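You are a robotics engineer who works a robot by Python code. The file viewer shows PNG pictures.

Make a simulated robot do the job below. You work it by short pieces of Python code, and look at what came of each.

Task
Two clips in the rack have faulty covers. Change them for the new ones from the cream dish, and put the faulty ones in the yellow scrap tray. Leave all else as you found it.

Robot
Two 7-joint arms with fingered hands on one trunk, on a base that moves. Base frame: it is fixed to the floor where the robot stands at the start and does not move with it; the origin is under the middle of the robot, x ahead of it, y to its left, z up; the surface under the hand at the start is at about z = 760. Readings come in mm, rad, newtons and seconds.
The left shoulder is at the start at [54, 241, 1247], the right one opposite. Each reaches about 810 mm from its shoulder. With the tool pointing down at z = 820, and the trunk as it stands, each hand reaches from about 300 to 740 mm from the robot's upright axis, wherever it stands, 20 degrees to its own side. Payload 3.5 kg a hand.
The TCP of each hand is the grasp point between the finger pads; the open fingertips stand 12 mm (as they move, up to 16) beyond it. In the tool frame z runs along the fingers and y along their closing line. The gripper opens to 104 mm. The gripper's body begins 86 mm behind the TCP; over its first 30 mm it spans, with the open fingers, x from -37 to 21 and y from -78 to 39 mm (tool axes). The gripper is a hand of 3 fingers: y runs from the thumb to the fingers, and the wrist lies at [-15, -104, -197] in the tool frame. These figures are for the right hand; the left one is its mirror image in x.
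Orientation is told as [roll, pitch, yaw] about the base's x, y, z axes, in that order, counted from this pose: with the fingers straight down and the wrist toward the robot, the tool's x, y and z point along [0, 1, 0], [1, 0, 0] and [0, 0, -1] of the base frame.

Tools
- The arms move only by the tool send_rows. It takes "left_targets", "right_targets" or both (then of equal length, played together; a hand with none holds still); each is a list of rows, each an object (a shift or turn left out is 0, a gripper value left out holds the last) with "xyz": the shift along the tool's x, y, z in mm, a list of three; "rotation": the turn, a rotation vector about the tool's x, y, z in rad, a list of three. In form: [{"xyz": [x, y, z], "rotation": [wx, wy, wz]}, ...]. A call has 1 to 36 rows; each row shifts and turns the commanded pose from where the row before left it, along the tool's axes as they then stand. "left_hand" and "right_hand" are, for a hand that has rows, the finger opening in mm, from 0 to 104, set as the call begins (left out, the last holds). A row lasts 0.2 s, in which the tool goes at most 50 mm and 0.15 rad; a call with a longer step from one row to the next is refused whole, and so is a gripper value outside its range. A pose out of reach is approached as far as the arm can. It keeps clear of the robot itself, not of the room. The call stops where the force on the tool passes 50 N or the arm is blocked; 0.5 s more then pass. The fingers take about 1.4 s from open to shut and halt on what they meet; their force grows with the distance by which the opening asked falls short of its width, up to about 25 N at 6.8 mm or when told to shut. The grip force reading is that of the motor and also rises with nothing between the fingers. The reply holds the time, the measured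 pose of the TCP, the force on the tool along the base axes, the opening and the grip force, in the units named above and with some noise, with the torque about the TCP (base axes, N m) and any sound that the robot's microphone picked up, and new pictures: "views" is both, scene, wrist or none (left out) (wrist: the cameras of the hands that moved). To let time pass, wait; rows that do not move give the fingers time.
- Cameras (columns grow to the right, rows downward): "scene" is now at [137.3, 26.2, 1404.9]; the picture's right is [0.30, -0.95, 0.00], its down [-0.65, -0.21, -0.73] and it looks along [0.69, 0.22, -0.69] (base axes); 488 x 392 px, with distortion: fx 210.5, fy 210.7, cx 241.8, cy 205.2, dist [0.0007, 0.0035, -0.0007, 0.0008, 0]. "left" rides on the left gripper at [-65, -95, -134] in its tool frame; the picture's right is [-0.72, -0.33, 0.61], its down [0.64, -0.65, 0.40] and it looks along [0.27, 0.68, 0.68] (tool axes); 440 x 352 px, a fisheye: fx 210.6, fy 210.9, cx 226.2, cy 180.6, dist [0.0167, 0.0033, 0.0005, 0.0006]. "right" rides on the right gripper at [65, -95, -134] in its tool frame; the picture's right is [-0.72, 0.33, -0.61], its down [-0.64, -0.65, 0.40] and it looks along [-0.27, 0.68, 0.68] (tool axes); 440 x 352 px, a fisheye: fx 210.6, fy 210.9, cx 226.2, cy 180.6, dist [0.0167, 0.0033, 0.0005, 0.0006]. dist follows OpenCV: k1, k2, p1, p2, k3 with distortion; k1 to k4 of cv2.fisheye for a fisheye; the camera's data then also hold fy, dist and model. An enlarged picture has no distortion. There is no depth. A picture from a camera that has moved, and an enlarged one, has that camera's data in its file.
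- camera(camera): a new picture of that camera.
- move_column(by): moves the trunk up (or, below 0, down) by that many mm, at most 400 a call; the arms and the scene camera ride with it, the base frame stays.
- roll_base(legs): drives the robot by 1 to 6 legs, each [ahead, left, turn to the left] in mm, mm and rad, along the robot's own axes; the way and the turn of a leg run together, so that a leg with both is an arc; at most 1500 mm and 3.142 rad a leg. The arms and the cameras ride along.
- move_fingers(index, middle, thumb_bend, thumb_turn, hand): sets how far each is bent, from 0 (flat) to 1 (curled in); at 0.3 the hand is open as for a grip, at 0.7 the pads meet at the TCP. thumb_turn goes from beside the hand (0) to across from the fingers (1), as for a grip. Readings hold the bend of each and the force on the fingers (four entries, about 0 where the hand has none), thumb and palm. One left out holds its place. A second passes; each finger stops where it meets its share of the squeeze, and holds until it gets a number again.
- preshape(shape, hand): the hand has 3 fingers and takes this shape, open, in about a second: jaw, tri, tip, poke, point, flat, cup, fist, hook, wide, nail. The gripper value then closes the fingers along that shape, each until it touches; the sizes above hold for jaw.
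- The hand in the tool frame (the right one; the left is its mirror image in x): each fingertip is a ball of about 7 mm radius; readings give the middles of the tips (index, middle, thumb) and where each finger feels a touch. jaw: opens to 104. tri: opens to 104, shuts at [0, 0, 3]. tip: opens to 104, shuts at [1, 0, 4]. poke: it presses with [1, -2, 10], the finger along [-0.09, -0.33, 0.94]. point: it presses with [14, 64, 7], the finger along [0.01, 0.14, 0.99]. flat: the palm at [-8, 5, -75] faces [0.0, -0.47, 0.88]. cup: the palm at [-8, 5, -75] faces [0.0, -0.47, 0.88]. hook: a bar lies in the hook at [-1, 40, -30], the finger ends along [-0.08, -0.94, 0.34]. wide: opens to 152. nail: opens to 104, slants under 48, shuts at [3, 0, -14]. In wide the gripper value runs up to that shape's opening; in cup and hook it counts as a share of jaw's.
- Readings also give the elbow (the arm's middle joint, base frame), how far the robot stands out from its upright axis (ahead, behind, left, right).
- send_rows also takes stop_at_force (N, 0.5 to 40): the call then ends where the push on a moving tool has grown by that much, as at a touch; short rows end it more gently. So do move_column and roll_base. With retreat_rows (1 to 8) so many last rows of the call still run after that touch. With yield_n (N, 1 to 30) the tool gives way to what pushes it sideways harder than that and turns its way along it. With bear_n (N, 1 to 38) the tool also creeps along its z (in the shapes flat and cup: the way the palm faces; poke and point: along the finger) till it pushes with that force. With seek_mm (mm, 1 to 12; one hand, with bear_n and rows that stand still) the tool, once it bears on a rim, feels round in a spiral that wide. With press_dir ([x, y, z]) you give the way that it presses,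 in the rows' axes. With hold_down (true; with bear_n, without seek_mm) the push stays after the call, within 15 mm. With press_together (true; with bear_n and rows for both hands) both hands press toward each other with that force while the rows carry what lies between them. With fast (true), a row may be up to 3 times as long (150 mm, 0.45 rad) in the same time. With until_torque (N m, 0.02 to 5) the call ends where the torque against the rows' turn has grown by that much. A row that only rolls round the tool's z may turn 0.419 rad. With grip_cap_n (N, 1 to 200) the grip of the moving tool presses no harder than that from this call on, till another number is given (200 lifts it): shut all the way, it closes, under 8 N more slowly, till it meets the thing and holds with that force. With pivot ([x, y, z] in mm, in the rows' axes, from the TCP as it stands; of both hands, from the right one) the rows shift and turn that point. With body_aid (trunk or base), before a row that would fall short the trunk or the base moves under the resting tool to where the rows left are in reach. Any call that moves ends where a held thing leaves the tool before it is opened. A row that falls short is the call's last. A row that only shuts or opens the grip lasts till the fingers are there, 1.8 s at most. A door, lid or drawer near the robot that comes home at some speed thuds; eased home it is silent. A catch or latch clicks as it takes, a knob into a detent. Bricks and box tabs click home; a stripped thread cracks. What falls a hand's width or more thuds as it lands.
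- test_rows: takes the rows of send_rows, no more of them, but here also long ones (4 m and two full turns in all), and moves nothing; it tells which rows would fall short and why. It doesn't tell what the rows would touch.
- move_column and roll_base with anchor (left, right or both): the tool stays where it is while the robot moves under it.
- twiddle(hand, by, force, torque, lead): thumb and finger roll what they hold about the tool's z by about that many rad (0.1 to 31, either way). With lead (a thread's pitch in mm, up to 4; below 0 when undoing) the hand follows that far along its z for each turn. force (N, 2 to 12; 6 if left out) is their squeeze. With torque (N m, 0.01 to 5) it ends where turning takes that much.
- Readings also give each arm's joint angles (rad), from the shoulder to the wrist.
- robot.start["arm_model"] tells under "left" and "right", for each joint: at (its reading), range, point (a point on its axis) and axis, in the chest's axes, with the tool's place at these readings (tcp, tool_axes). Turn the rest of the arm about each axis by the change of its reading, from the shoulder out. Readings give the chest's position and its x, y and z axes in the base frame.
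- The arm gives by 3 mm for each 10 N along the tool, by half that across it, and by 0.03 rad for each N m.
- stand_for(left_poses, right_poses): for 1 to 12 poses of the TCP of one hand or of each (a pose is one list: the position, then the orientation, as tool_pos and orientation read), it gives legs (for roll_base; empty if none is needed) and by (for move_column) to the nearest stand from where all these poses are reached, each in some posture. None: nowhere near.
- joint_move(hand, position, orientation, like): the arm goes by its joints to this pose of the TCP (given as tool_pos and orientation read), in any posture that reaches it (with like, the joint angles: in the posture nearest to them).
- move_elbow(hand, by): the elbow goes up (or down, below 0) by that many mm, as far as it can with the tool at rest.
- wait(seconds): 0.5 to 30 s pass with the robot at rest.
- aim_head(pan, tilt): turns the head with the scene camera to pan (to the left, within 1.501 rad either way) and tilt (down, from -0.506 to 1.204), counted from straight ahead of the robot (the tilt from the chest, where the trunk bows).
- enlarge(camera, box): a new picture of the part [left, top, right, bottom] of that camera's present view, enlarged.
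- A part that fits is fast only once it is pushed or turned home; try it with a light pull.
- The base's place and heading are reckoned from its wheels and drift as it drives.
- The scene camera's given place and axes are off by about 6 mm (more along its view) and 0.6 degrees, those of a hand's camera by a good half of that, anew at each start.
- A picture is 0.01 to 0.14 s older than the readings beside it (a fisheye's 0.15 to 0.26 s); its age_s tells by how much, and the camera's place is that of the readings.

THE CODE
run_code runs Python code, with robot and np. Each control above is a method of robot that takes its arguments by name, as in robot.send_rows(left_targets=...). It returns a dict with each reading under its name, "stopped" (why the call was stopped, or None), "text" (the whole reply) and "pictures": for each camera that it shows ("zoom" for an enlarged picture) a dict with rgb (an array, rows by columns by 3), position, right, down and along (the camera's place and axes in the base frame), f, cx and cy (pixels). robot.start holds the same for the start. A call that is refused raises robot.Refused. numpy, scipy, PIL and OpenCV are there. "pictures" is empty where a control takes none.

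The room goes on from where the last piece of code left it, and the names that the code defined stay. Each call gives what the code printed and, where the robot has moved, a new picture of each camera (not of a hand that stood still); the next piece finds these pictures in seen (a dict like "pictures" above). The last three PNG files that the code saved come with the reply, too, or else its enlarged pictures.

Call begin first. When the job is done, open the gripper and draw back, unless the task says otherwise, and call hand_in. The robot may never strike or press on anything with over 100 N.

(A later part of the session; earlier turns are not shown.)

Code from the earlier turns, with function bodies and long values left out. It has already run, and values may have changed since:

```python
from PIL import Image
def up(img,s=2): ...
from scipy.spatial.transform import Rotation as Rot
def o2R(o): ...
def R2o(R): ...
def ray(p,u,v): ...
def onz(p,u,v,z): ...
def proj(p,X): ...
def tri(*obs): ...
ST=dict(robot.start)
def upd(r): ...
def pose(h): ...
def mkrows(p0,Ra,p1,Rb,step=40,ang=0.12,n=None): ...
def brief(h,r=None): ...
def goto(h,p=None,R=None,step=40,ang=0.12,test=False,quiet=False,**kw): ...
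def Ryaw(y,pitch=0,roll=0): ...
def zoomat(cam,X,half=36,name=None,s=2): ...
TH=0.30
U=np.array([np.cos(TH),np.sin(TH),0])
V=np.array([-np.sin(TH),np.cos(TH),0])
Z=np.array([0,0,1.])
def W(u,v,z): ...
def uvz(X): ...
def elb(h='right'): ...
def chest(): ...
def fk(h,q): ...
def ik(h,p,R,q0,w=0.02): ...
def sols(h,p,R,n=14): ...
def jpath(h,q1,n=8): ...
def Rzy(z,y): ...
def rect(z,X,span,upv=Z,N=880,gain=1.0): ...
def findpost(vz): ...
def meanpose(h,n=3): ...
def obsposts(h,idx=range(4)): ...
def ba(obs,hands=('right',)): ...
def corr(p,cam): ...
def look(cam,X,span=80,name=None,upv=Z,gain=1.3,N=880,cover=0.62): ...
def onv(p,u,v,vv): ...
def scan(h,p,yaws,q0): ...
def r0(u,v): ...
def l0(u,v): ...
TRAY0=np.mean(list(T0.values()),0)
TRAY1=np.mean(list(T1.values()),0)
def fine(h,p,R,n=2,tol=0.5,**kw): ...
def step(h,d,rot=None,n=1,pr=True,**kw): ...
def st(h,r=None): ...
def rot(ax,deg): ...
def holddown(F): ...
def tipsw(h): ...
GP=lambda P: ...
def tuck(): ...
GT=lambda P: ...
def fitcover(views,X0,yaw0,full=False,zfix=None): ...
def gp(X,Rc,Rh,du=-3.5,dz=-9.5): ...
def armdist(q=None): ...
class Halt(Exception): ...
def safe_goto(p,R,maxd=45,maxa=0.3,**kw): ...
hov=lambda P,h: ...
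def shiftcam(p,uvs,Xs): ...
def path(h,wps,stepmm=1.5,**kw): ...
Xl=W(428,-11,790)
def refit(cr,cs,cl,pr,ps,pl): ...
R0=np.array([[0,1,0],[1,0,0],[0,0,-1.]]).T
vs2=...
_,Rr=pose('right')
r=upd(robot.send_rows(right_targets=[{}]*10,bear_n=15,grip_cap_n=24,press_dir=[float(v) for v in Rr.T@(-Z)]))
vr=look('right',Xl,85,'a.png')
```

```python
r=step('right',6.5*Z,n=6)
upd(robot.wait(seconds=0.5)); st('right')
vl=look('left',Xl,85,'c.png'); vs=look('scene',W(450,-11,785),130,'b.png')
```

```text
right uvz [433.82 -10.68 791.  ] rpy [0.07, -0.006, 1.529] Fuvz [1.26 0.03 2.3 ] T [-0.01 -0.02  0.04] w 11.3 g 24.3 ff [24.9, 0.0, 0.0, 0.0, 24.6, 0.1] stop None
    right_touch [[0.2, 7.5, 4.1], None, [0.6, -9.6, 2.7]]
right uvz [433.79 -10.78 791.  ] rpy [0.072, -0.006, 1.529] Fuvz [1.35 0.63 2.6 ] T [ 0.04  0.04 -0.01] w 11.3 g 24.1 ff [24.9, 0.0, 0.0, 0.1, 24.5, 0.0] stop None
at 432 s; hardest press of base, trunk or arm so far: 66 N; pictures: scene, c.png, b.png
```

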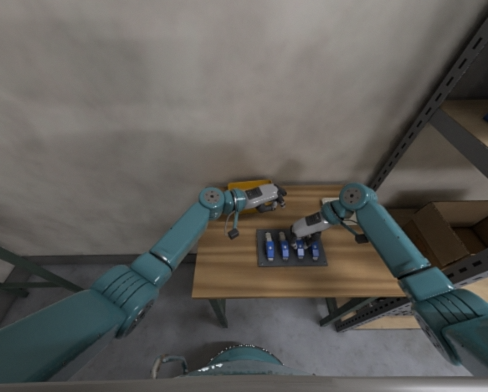

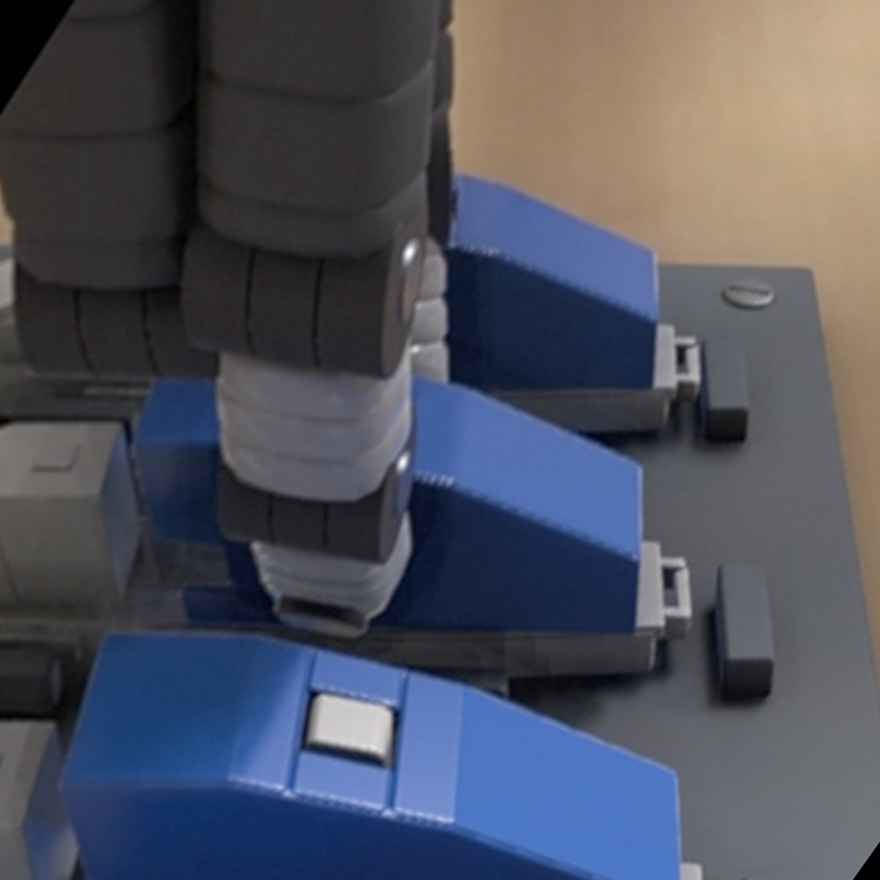

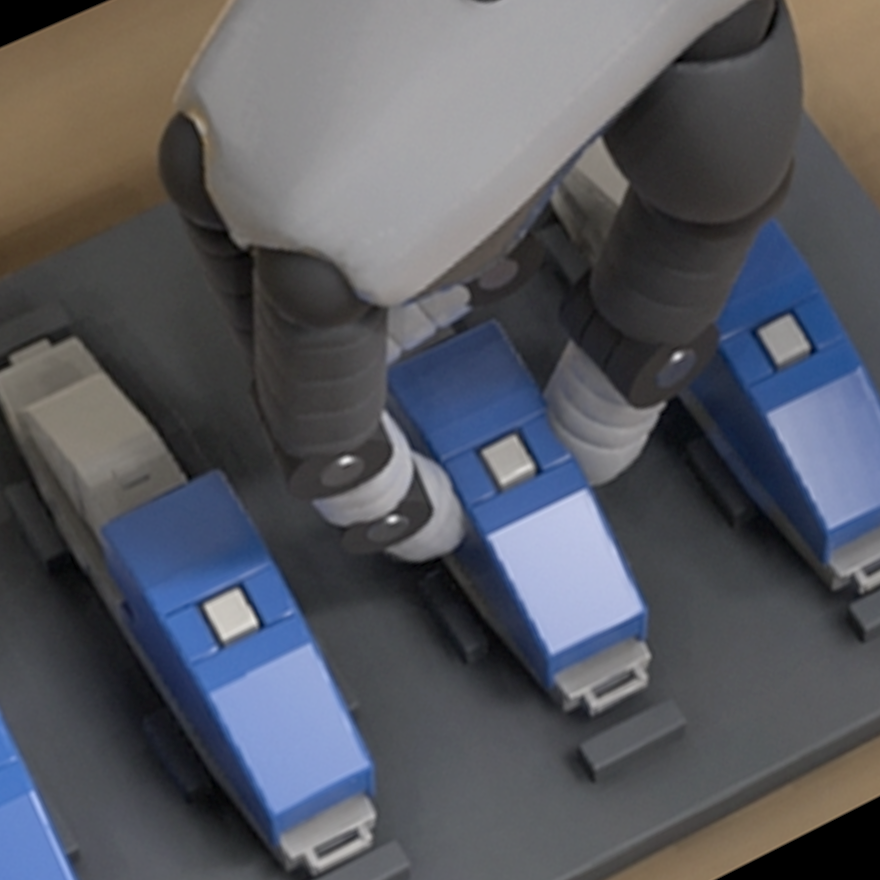

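```python
r=step('right',3*Z-0.8*U,n=4)
upd(robot.wait(seconds=0.5)); st('right')
vl=look('left',W(455,-11,782),140,'c.png'); vr=look('right',Xl,85,'a.png')
```

```text
right uvz [434.68 -10.95 792.9 ] rpy [0.074, -0.006, 1.531] Fuvz [-0.01  0.32  0.1 ] T [-0.03 -0.01 -0.03] w 11.2 g 24.0 ff [24.3, 0.0, 0.0, 0.1, 24.0, 0.0] stop None
    right_touch [[0.1, 7.8, 4.0], None, [1.3, -10.2, 2.8]]
right uvz [434.78 -10.98 792.8 ] rpy [0.074, -0.006, 1.531] Fuvz [0.31 0.32 0.6 ] T [ 0.01 -0.03  0.02] w 11.2 g 23.8 ff [24.4, 0.1, 0.0, 0.0, 24.0, 0.0] stop None
at 434 s; hardest press of base, trunk or arm so far: 66 N; pictures: scene, c.png, a.png
```

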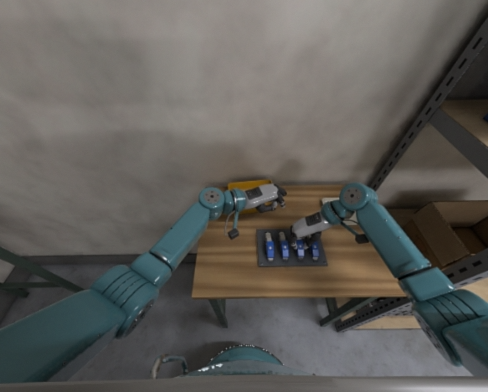

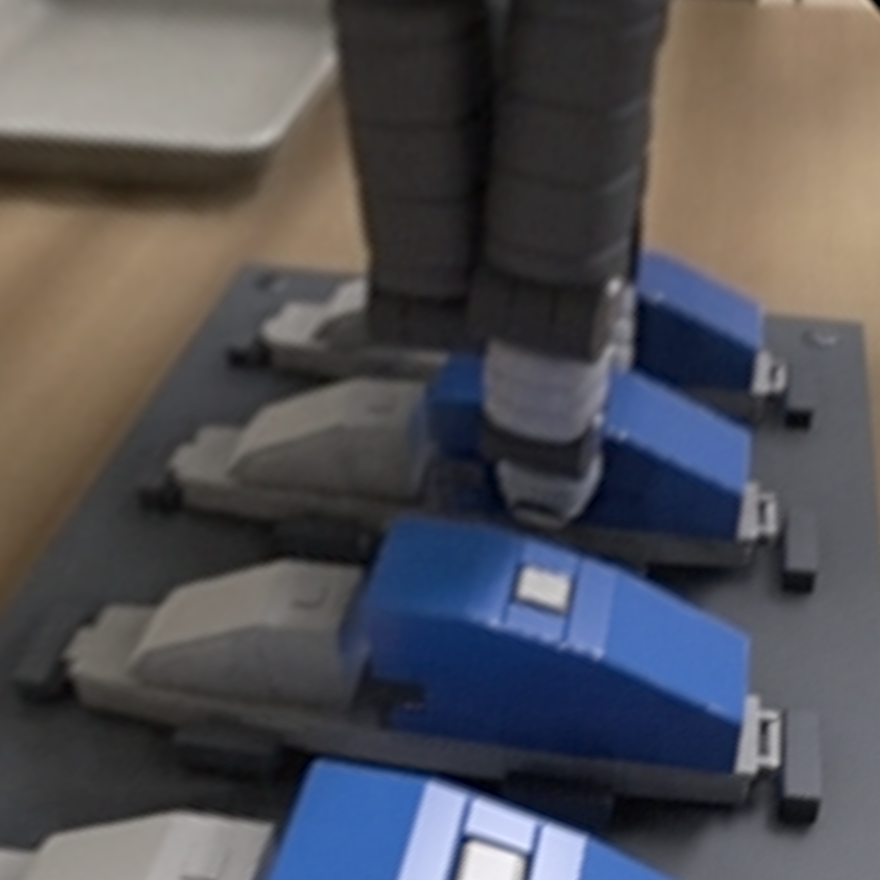

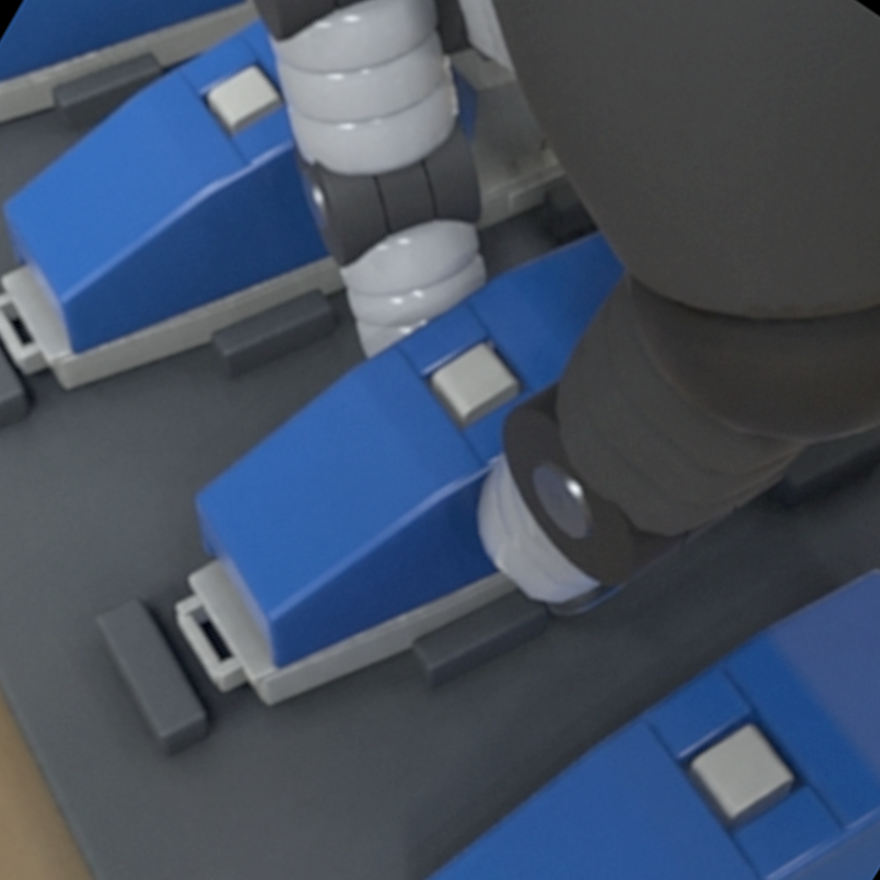

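```python
r=step('right',-2.5*Z-0.3*U,n=5,stop_at_force=1.5)
r=upd(robot.send_rows(right_targets=[{}]*5,right_hand=20)); st('right',r)
vs=look('scene',Xl,85,'b.png')
r=step('right',45*Z,n=8,stop_at_force=4)
vl=look('left',W(455,-11,782),140,'c.png'); vr=look('right',W(450,-11,782),150,'a.png')
```

```text
right uvz [434.36  -9.28 792.  ] rpy [0.071, -0.007, 1.53] Fuvz [0.46 0.48 0.6 ] T [-0.01 -0.02  0.  ] w 11.2 g 23.9 ff [24.4, 0.1, 0.1, 0.0, 24.3, 0.0] stop stopped in row 5 (right hand): the force on the tool changed by as much as was asked; the commanded pose now lies on the row's line, as far along as the tool got
    right_touch [[-0.4, 7.9, 3.4], None, [-0.4, -9.8, 3.5]]
right uvz [434.42  -9.4  791.8 ] rpy [0.071, -0.005, 1.531] Fuvz [ 0.32  0.01 -0.6 ] T [ 0.02  0.04 -0.02] w 20.0 g 0.0 ff [0.1, 0.1, 0.0, 0.0, 0.0, 0.1] stop None
right uvz [434.63 -10.09 835.1 ] rpy [0.071, -0.005, 1.531] Fuvz [-0.24 -0.45  0.5 ] T [ 0.03 -0.05 -0.02] w 20.0 g 0.1 ff [0.1, 0.0, 0.0, 0.1, 0.0, 0.1] stop None
at 440 s; hardest press of base, trunk or arm so far: 66 N; pictures: scene, right, b.png, c.png, a.png
```

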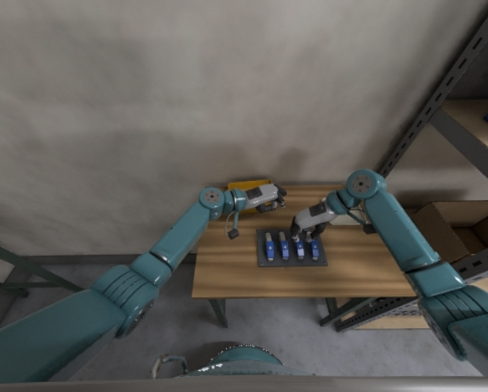

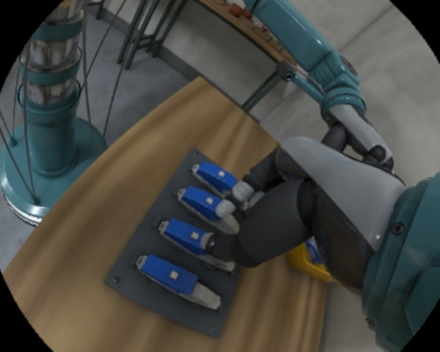

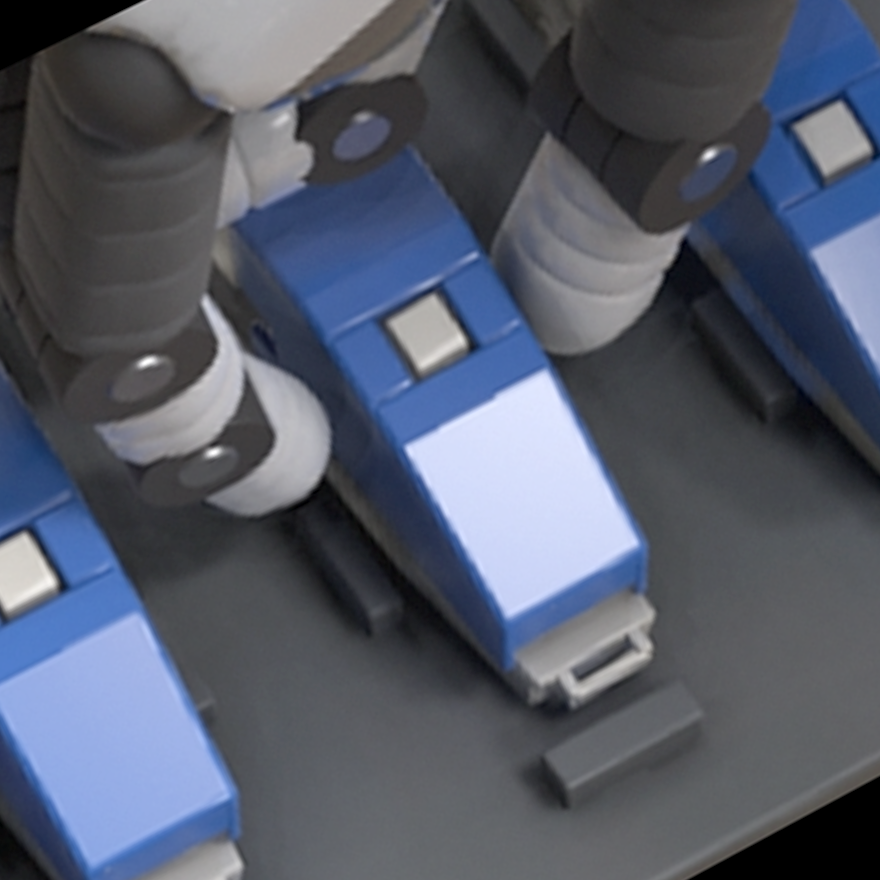

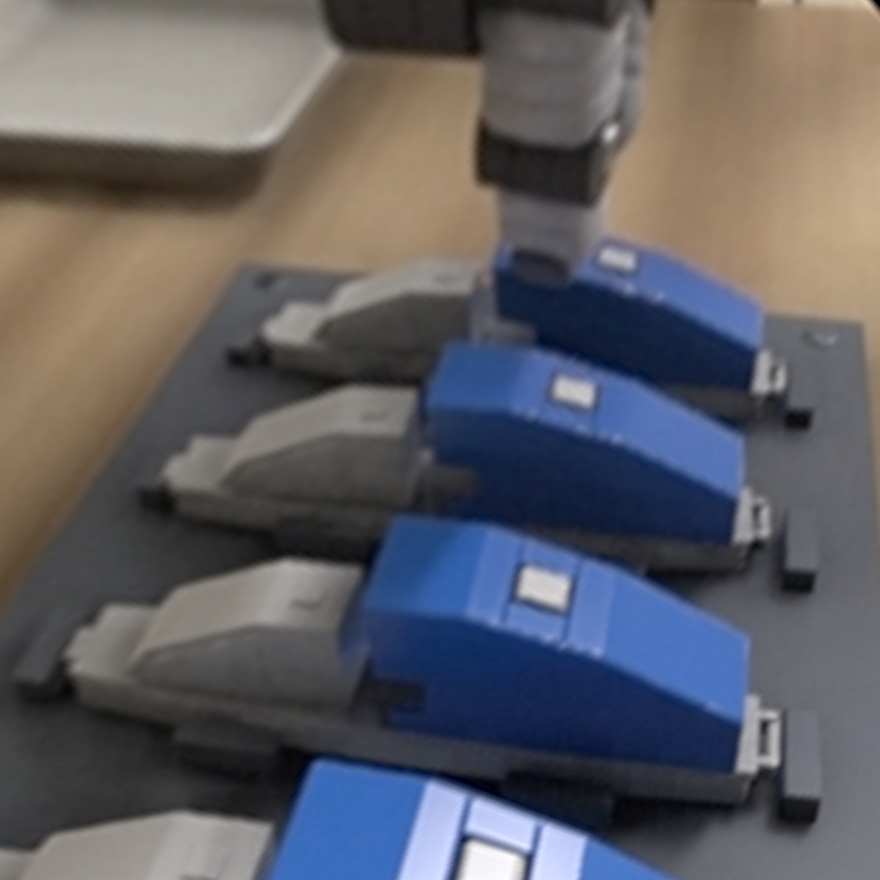

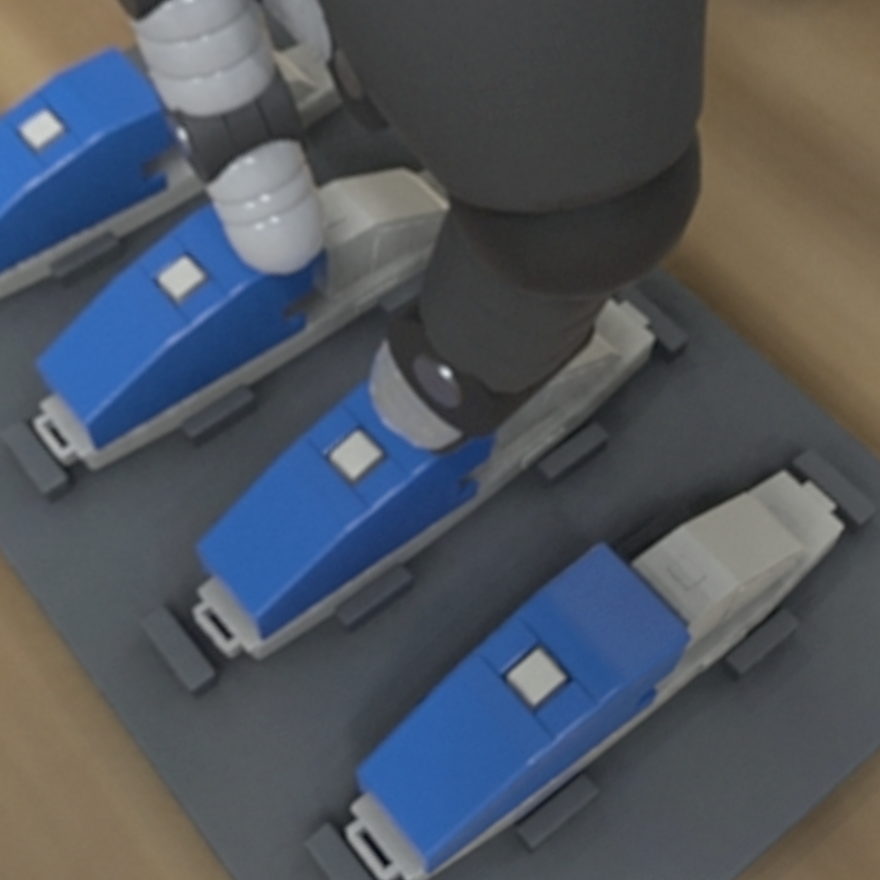

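```python
p_,R_=pose('right')
safe_goto(p_+55*Z-30*V,R_)
vs=look('scene',W(450,11,782),200,'b.png',upv=U)
vl=look('left',W(497,-11,776),50,'c.png'); vr=look('right',W(497,-11,776),60,'a.png')
```

```text
right uvz [435.83 -40.4  891.4 ] rpy [0.07, -0.006, 1.531] Fuvz [-0.35  0.21  0.4 ] T [-0.01 -0.03  0.02] w 20.0 g 0.0 ff [0.0, 0.0, 0.0, 0.0, 0.0, 0.0] stop None
   min dist to post 194 q [0.579, 0.499, -0.302, 1.621, 1.257, -1.71, -1.047]
at 441 s; hardest press of base, trunk or arm so far: 66 N; pictures: scene, right, b.png, c.png, a.png
```

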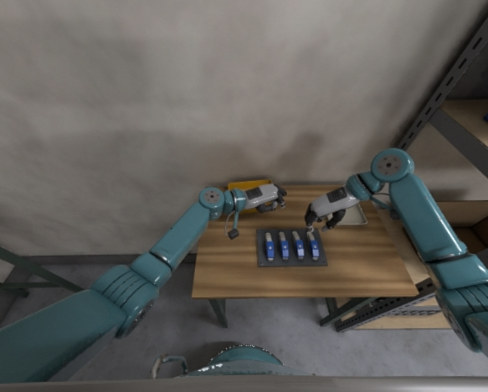

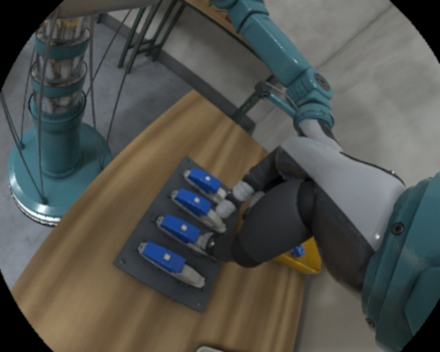

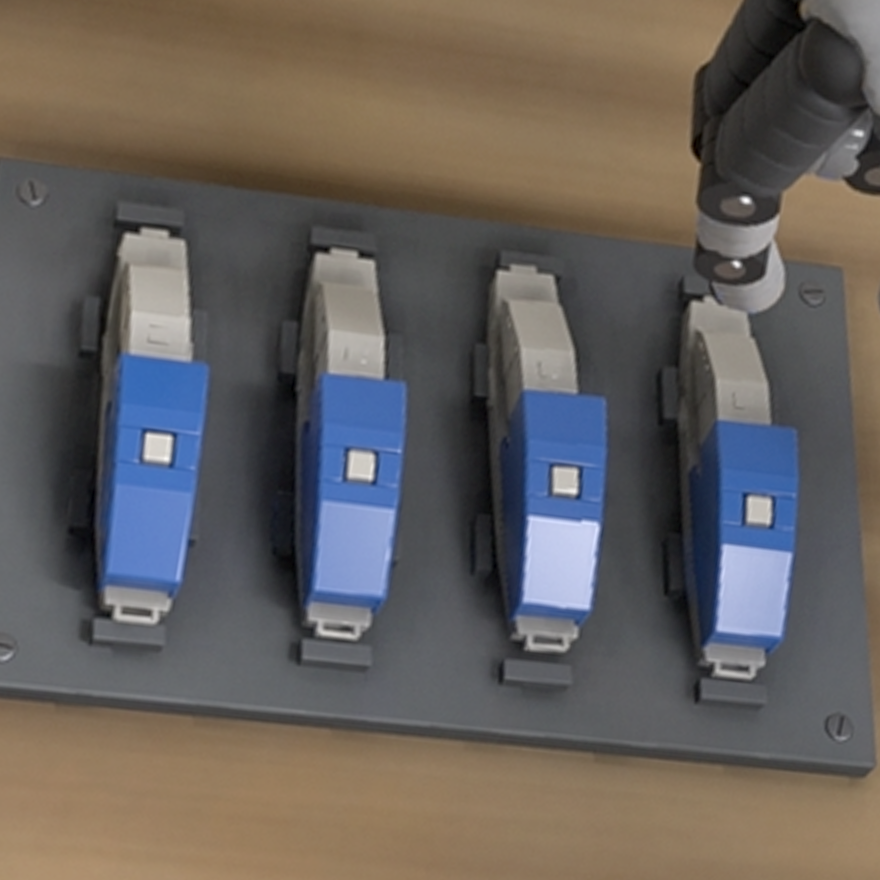

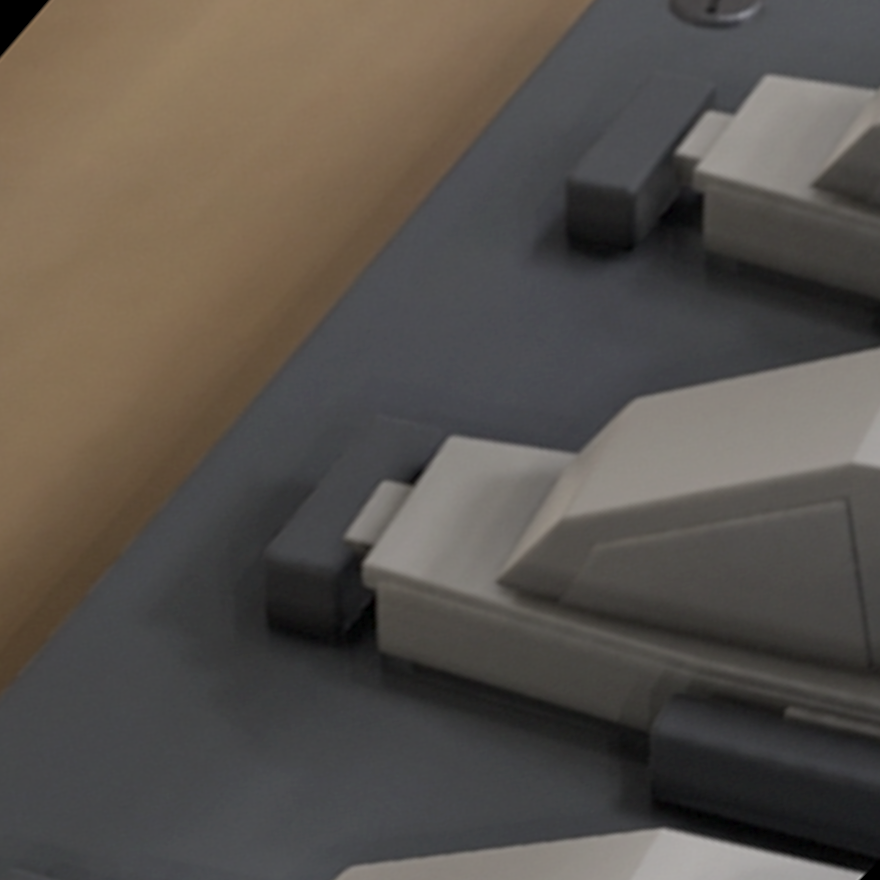

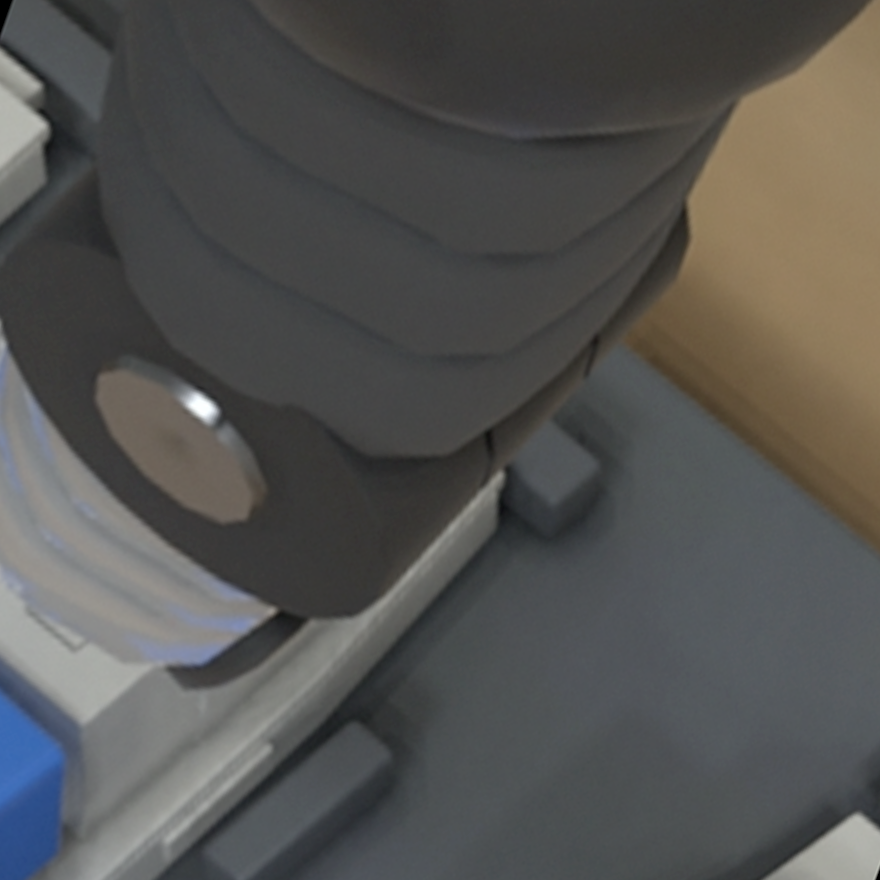

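```python
Rg3=pose('right')[1]
safe_goto(W(434.6,-10.2,825),Rg3)
fine('right',W(434.6,-10.2,812),Rg3)
goto('right',W(434.6,-10.2,793),Rg3,step=4,quiet=True,stop_at_force=3); st('right')
r=upd(robot.send_rows(right_targets=[{}]*4,right_hand=0,grip_cap_n=8)); st('right',r)
r=step('right',-1.8*U,n=4,stop_at_force=2)
vl=look('left',W(497,-11,776),50,'c.png'); vr=look('right',Xl,85,'a.png')
```

```text
right uvz [435.74  -8.87 824.4 ] rpy [0.065, 0.003, 1.533] Fuvz [-0.51  0.05  0.  ] T [-0.01 -0.01 -0.04] w 20.0 g 0.2 ff [0.0, 0.0, 0.0, 0.0, 0.0, 0.0] stop None
   min dist to post 208 q [0.527, 0.422, -0.384, 1.503, 1.155, -1.564, -1.14]
right err uvz [-0.52  0.7  -0.2 ] rot mrad [-4.26 -6.84  3.97]
right uvz [433.92 -11.03 793.6 ] rpy [0.077, -0.007, 1.527] Fuvz [-0.92  0.07 -0.3 ] T [-0.    0.03  0.05] w 20.0 g 0.0 ff [0.1, 0.1, 0.1, 0.0, 0.1, 0.0] stop None
right uvz [433.86 -10.9  793.9 ] rpy [0.075, -0.006, 1.528] Fuvz [-0.03 -0.1  -0.4 ] T [ 0.    0.01 -0.02] w 14.8 g 8.4 ff [7.4, 0.1, 0.0, 0.0, 7.5, 0.0] stop None
    right_touch [[0.9, 7.8, 4.4], None, [-0.3, -10.0, 2.5]]
right uvz [433.6   -9.36 793.6 ] rpy [0.075, -0.006, 1.528] Fuvz [-0.48  0.46  0.3 ] T [-0.02 -0.03  0.02] w 14.8 g 7.4 ff [7.4, 0.1, 0.0, 0.0, 7.5, 0.1] stop None
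    right_touch [[0.4, 8.1, 3.2], None, [-0.6, -9.5, 2.8]]
at 448 s; hardest press of base, trunk or arm so far: 66 N; pictures: scene, right, c.png, a.png
```

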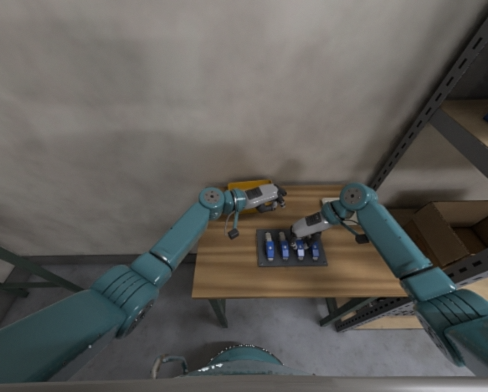

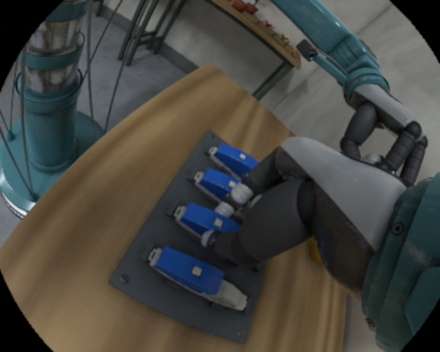

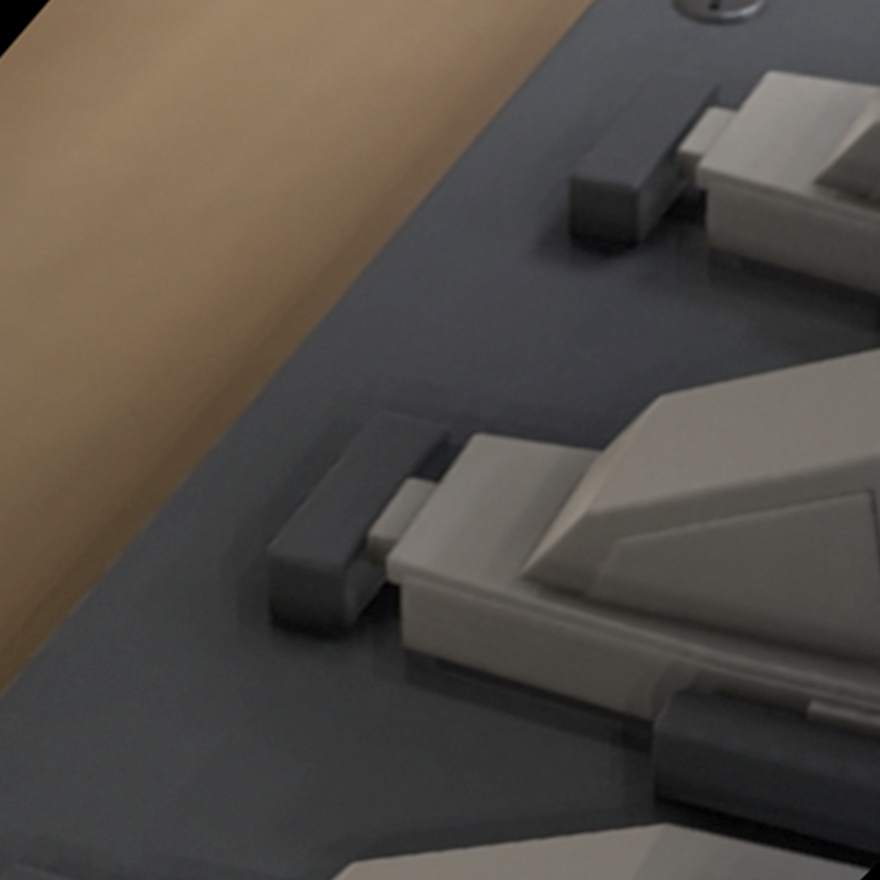

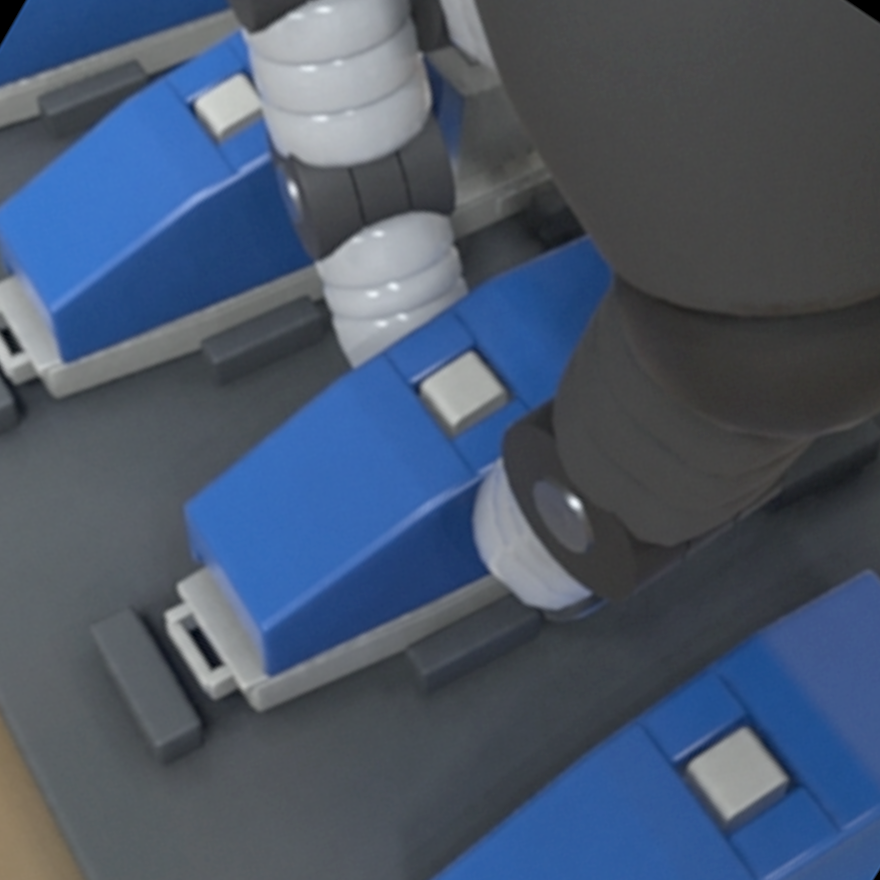

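```python
r=upd(robot.send_rows(right_targets=[{}]*4,right_hand=22)); st('right',r)
r=step('right',45*Z,n=8,stop_at_force=4)
p_,R_=pose('right')
safe_goto(p_+65*Z-40*V,R_)
vl=look('left',W(497,-11,776),50,'c.png')
vs=look('scene',W(450,11,782),200,'b.png',upv=U)
vr=look('right',W(655,125,790),260,'a.png')
print(TRAY0,TRAY1,uvz(TRAY0),uvz(TRAY1))
```

```text
right uvz [433.6   -9.36 793.6 ] rpy [0.075, -0.006, 1.528] Fuvz [-0.65  0.62  0.2 ] T [-0.    0.03 -0.03] w 21.2 g 0.1 ff [0.0, 0.0, 0.0, 0.1, 0.0, 0.1] stop None
right uvz [433.55 -11.22 839.7 ] rpy [0.075, -0.006, 1.528] Fuvz [0.43 0.39 0.4 ] T [-0.01  0.03 -0.03] w 21.2 g 0.1 ff [0.1, 0.0, 0.1, 0.1, 0.1, 0.0] stop None
right uvz [434.48 -49.82 904.6 ] rpy [0.074, -0.009, 1.526] Fuvz [ 0.13 -0.25  0.1 ] T [-0.02  0.04  0.01] w 21.2 g 0.0 ff [0.0, 0.0, 0.0, 0.1, 0.0, 0.0] stop None
   min dist to post 186 q [0.586, 0.52, -0.272, 1.639, 1.285, -1.747, -1.031]
[537.74 358.33 795.79] [588.53 313.31 795.79] [619.61 183.41 795.79] [654.84 125.39 795.79]
at 454 s; hardest press of base, trunk or arm so far: 66 N; pictures: scene, right, c.png, b.png, a.png
```

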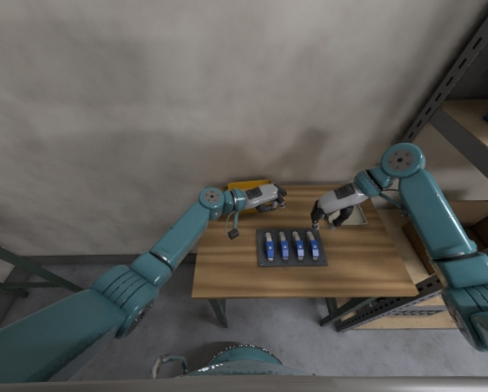

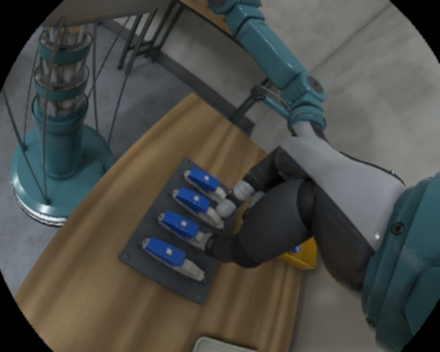

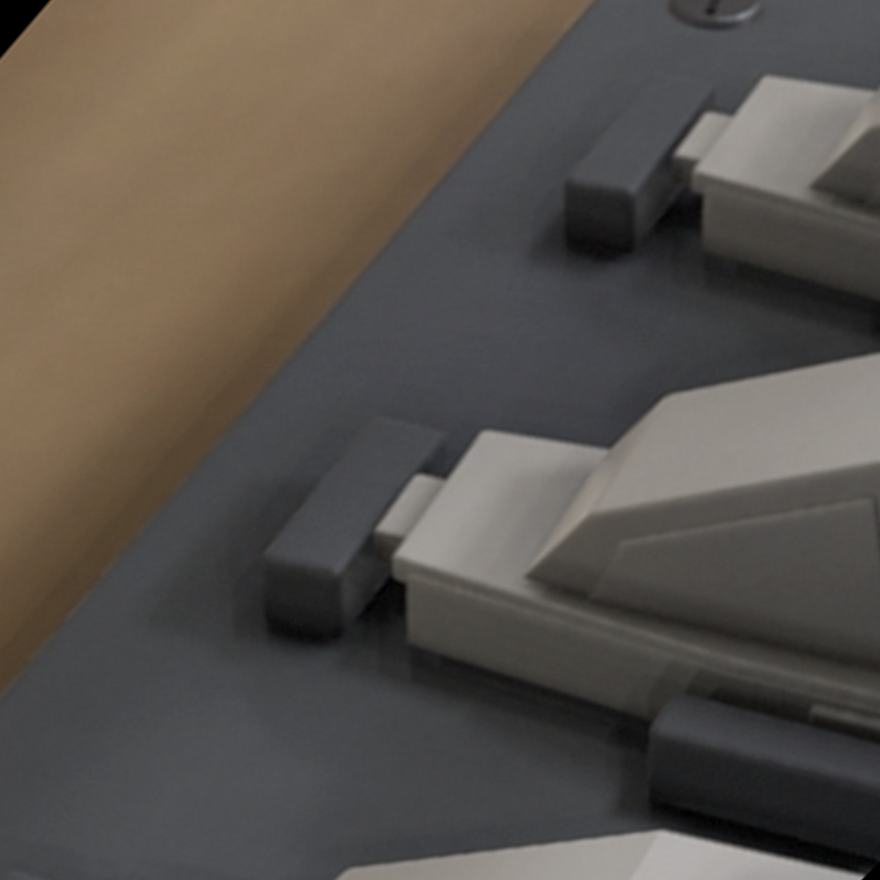

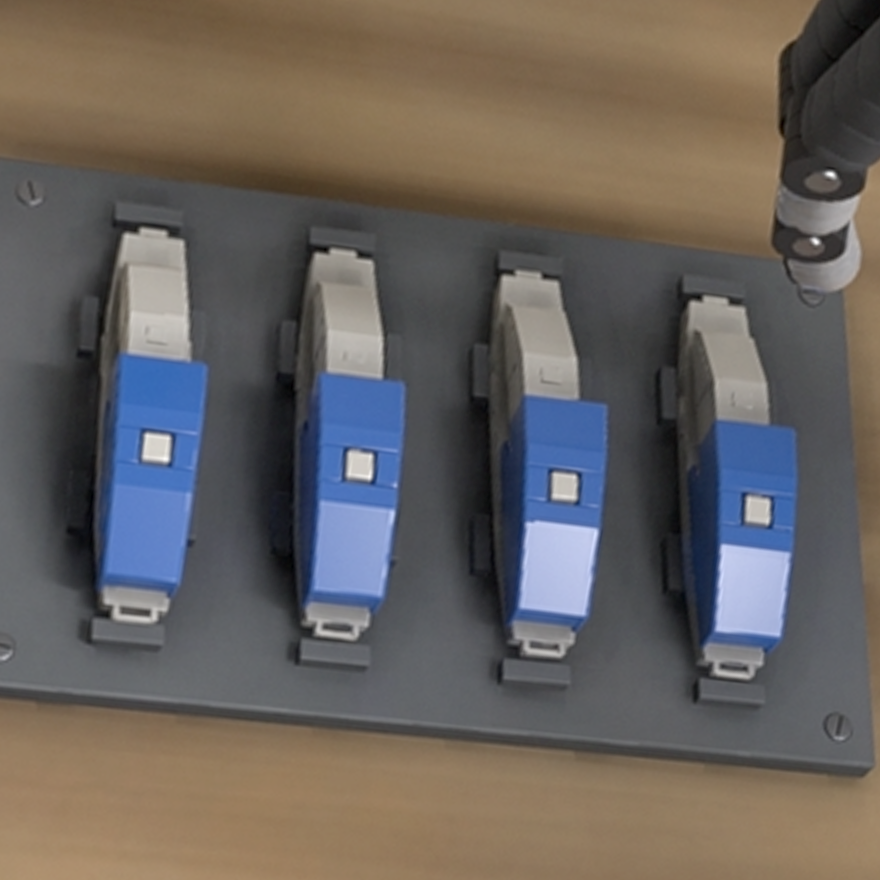

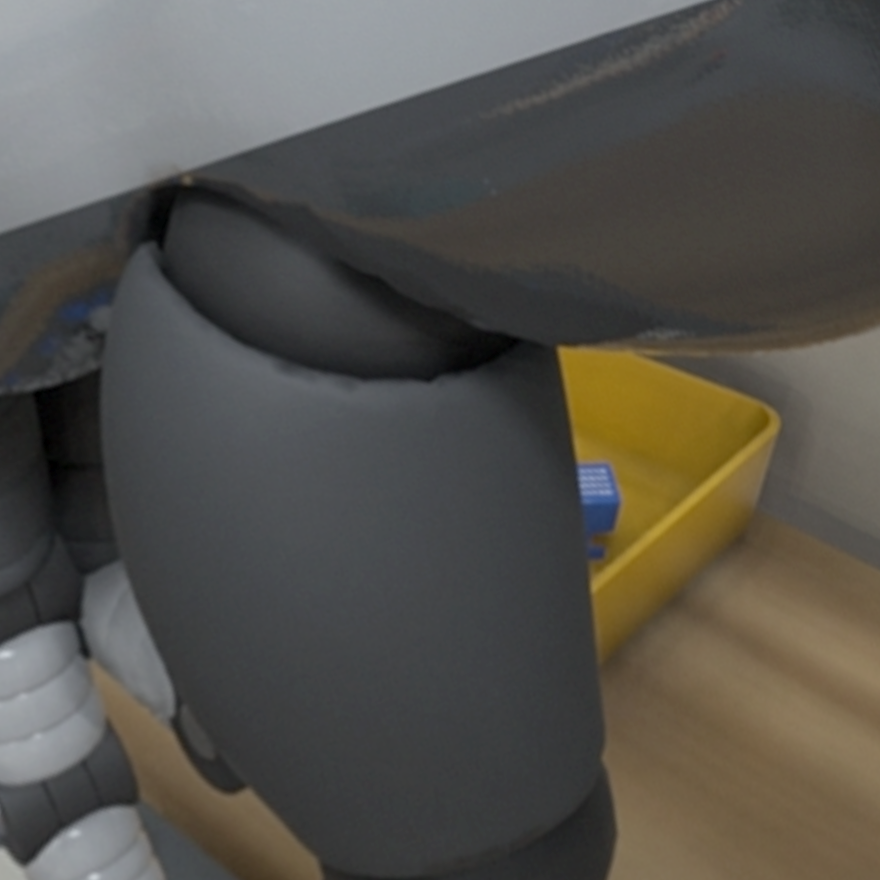

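```python
def rpyrel(R): return np.round(Rot.from_matrix(R@R0.T).as_euler('xyz')-[0,0,TH],3)
for n in('RP','RP2','RK','RLo'): print(n,rpyrel(globals()[n]))
p_,R_=pose('left')
goto('left',p_+60*Z,R_,quiet=True,stop_at_force=6); st('left')
Rt=o2R([0,0,TH-0.6])
goto('left',W(540,230,950),Rt,test=True)
```

```text
RP [-0.27 -0.25 -1.5 ]
RP2 [-0.09 -0.26 -1.55]
RK [ 0.    0.   -0.15]
RLo [-0.   -0.73 -1.26]
left uvz [531.41  43.92 936.1 ] rpy [0.0, -0.731, -1.255] Fuvz [ 0.01 -0.32 -0.8 ] T [0.01 0.02 0.02] w 0.0 g 0.1 ff [0.0, 0.0, 0.0, 0.0, 0.1, 0.0] stop None
every row is in reach
left fingertips at the last pose, as now bent (base frame): [[447.0, 376.0, 946.0], [447.0, 388.0, 996.0], [443.0, 373.0, 990.0]]
at 457 s; hardest press of base, trunk or arm so far: 66 N; pictures: scene, left
```

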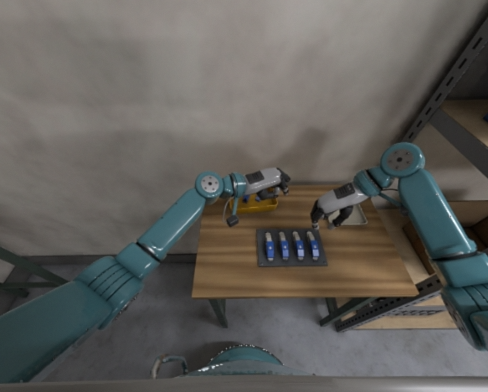

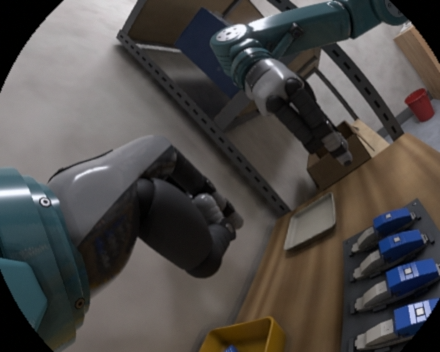

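```python
goto('left',W(520,290,950),Rt,quiet=True,step=30); st('left'); print(ST['left_joint angles'])
vs=look('scene',W(655,125,790),260,'b.png',upv=U)
vl=look('left',W(655,125,790),260,'c.png')
```

```text
left uvz [519.93 289.69 949.4 ] rpy [-0.001, 0.001, -0.598] Fuvz [1.06 0.72 0.3 ] T [-0.02 -0.03  0.  ] w 0.0 g 0.1 ff [0.0, 0.0, 0.0, 0.1, 0.0, 0.0] stop None
[0.792, 0.492, -0.667, 1.834, 0.728, -1.398, 0.204]
at 459 s; hardest press of base, trunk or arm so far: 66 N; pictures: scene, left, b.png, c.png
```

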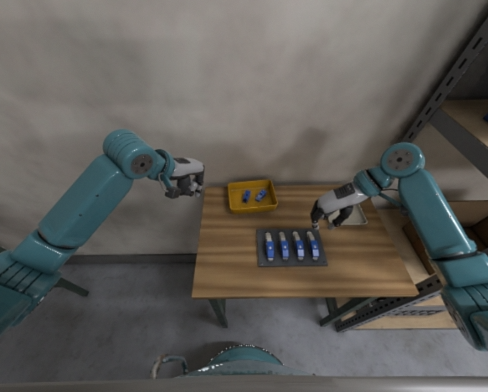

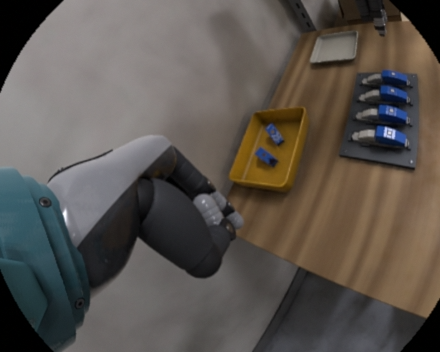

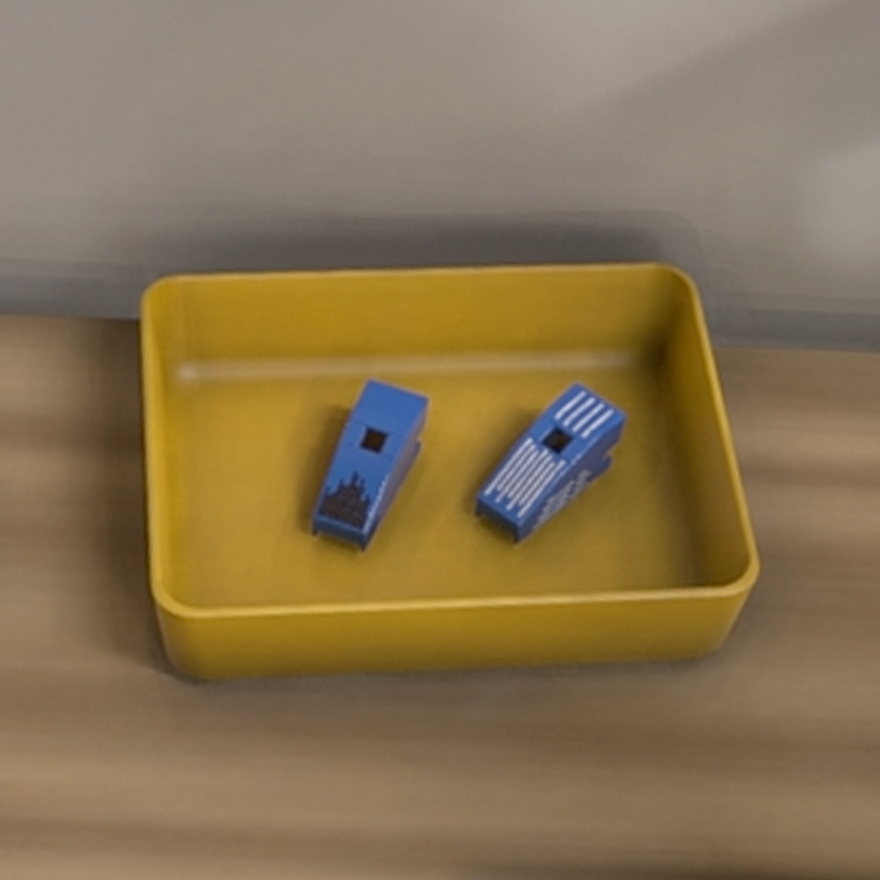

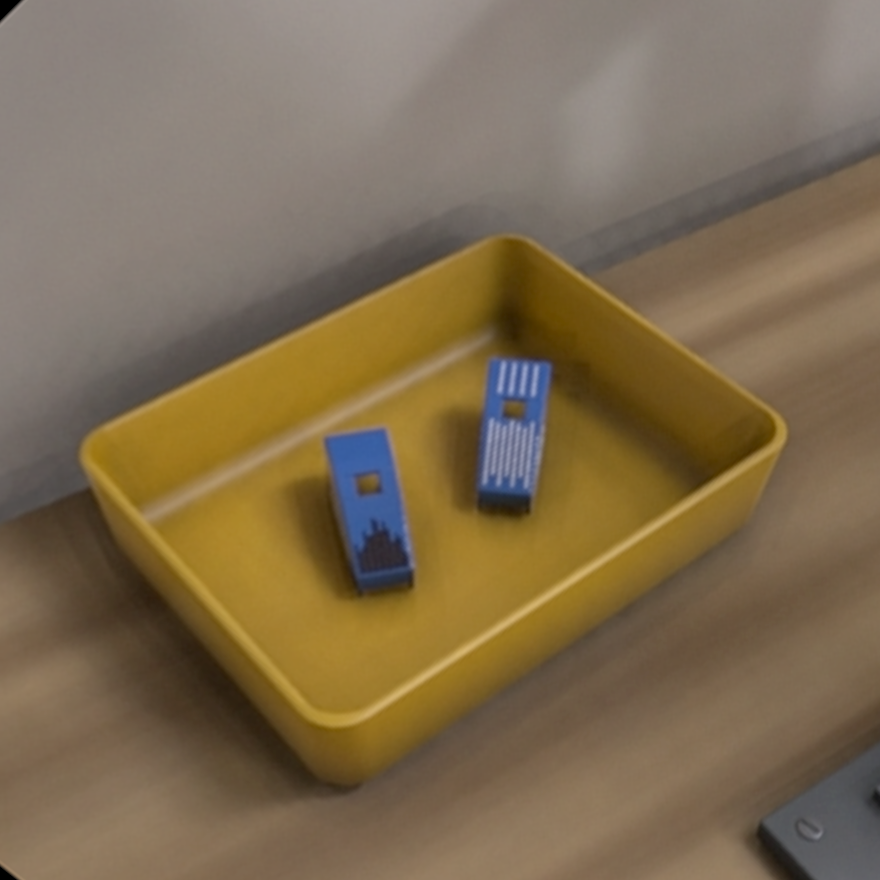

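```python
def traycorners(v,pts,z=800):
    C=[onz(v,*q,z) for q in pts]; print([uvz(c) for c in C],'centre',uvz(np.mean(C,0)),'yaw',np.round(np.degrees(np.arctan2(-(C[0]-C[1]+C[3]-C[2])@U,(C[0]-C[1]+C[3]-C[2])@V)),1)); return C
Cs=traycorners(vs,[(166,603),(752,582),(683,270),(150,285)])
Cl=traycorners(vl,[(331,720),(783,432),(513,238),(86,450)])
for a,b in zip([(166,603),(752,582),(683,270),(150,285)],[(331,720),(783,432),(513,238),(86,450)]):
    X,e=tri((vs,*a),(vl,*b)); print(uvz(X),e)
s0=robot.start['pictures']['scene']
Image.fromarray(np.array(s0['rgb'])).resize((976,784),Image.LANCZOS).save('a.png')
```

```text
[array([582.05, 200.64, 800.  ]), array([598.75,  37.81, 800.  ]), array([721.05,  49.93, 800.  ]), array([702.69, 213.57, 800.  ])] centre [651.13 125.49 800.  ] yaw 6.1
[array([581.68, 204.61, 800.  ]), array([594.6 ,  46.79, 800.  ]), array([712.74,  57.25, 800.  ]), array([698.39, 216.39, 800.  ])] centre [646.86 131.26 800.  ] yaw 4.9
[588.39 201.38 790.53] [0.78, 0.78]
[604.28  36.13 789.43] [2.28, 2.28]
[726.91  48.14 790.46] [2.65, 2.65]
[709.36 214.02 791.21] [1.36, 1.36]
at 459 s; hardest press of base, trunk or arm so far: 66 N; pictures: a.png
```

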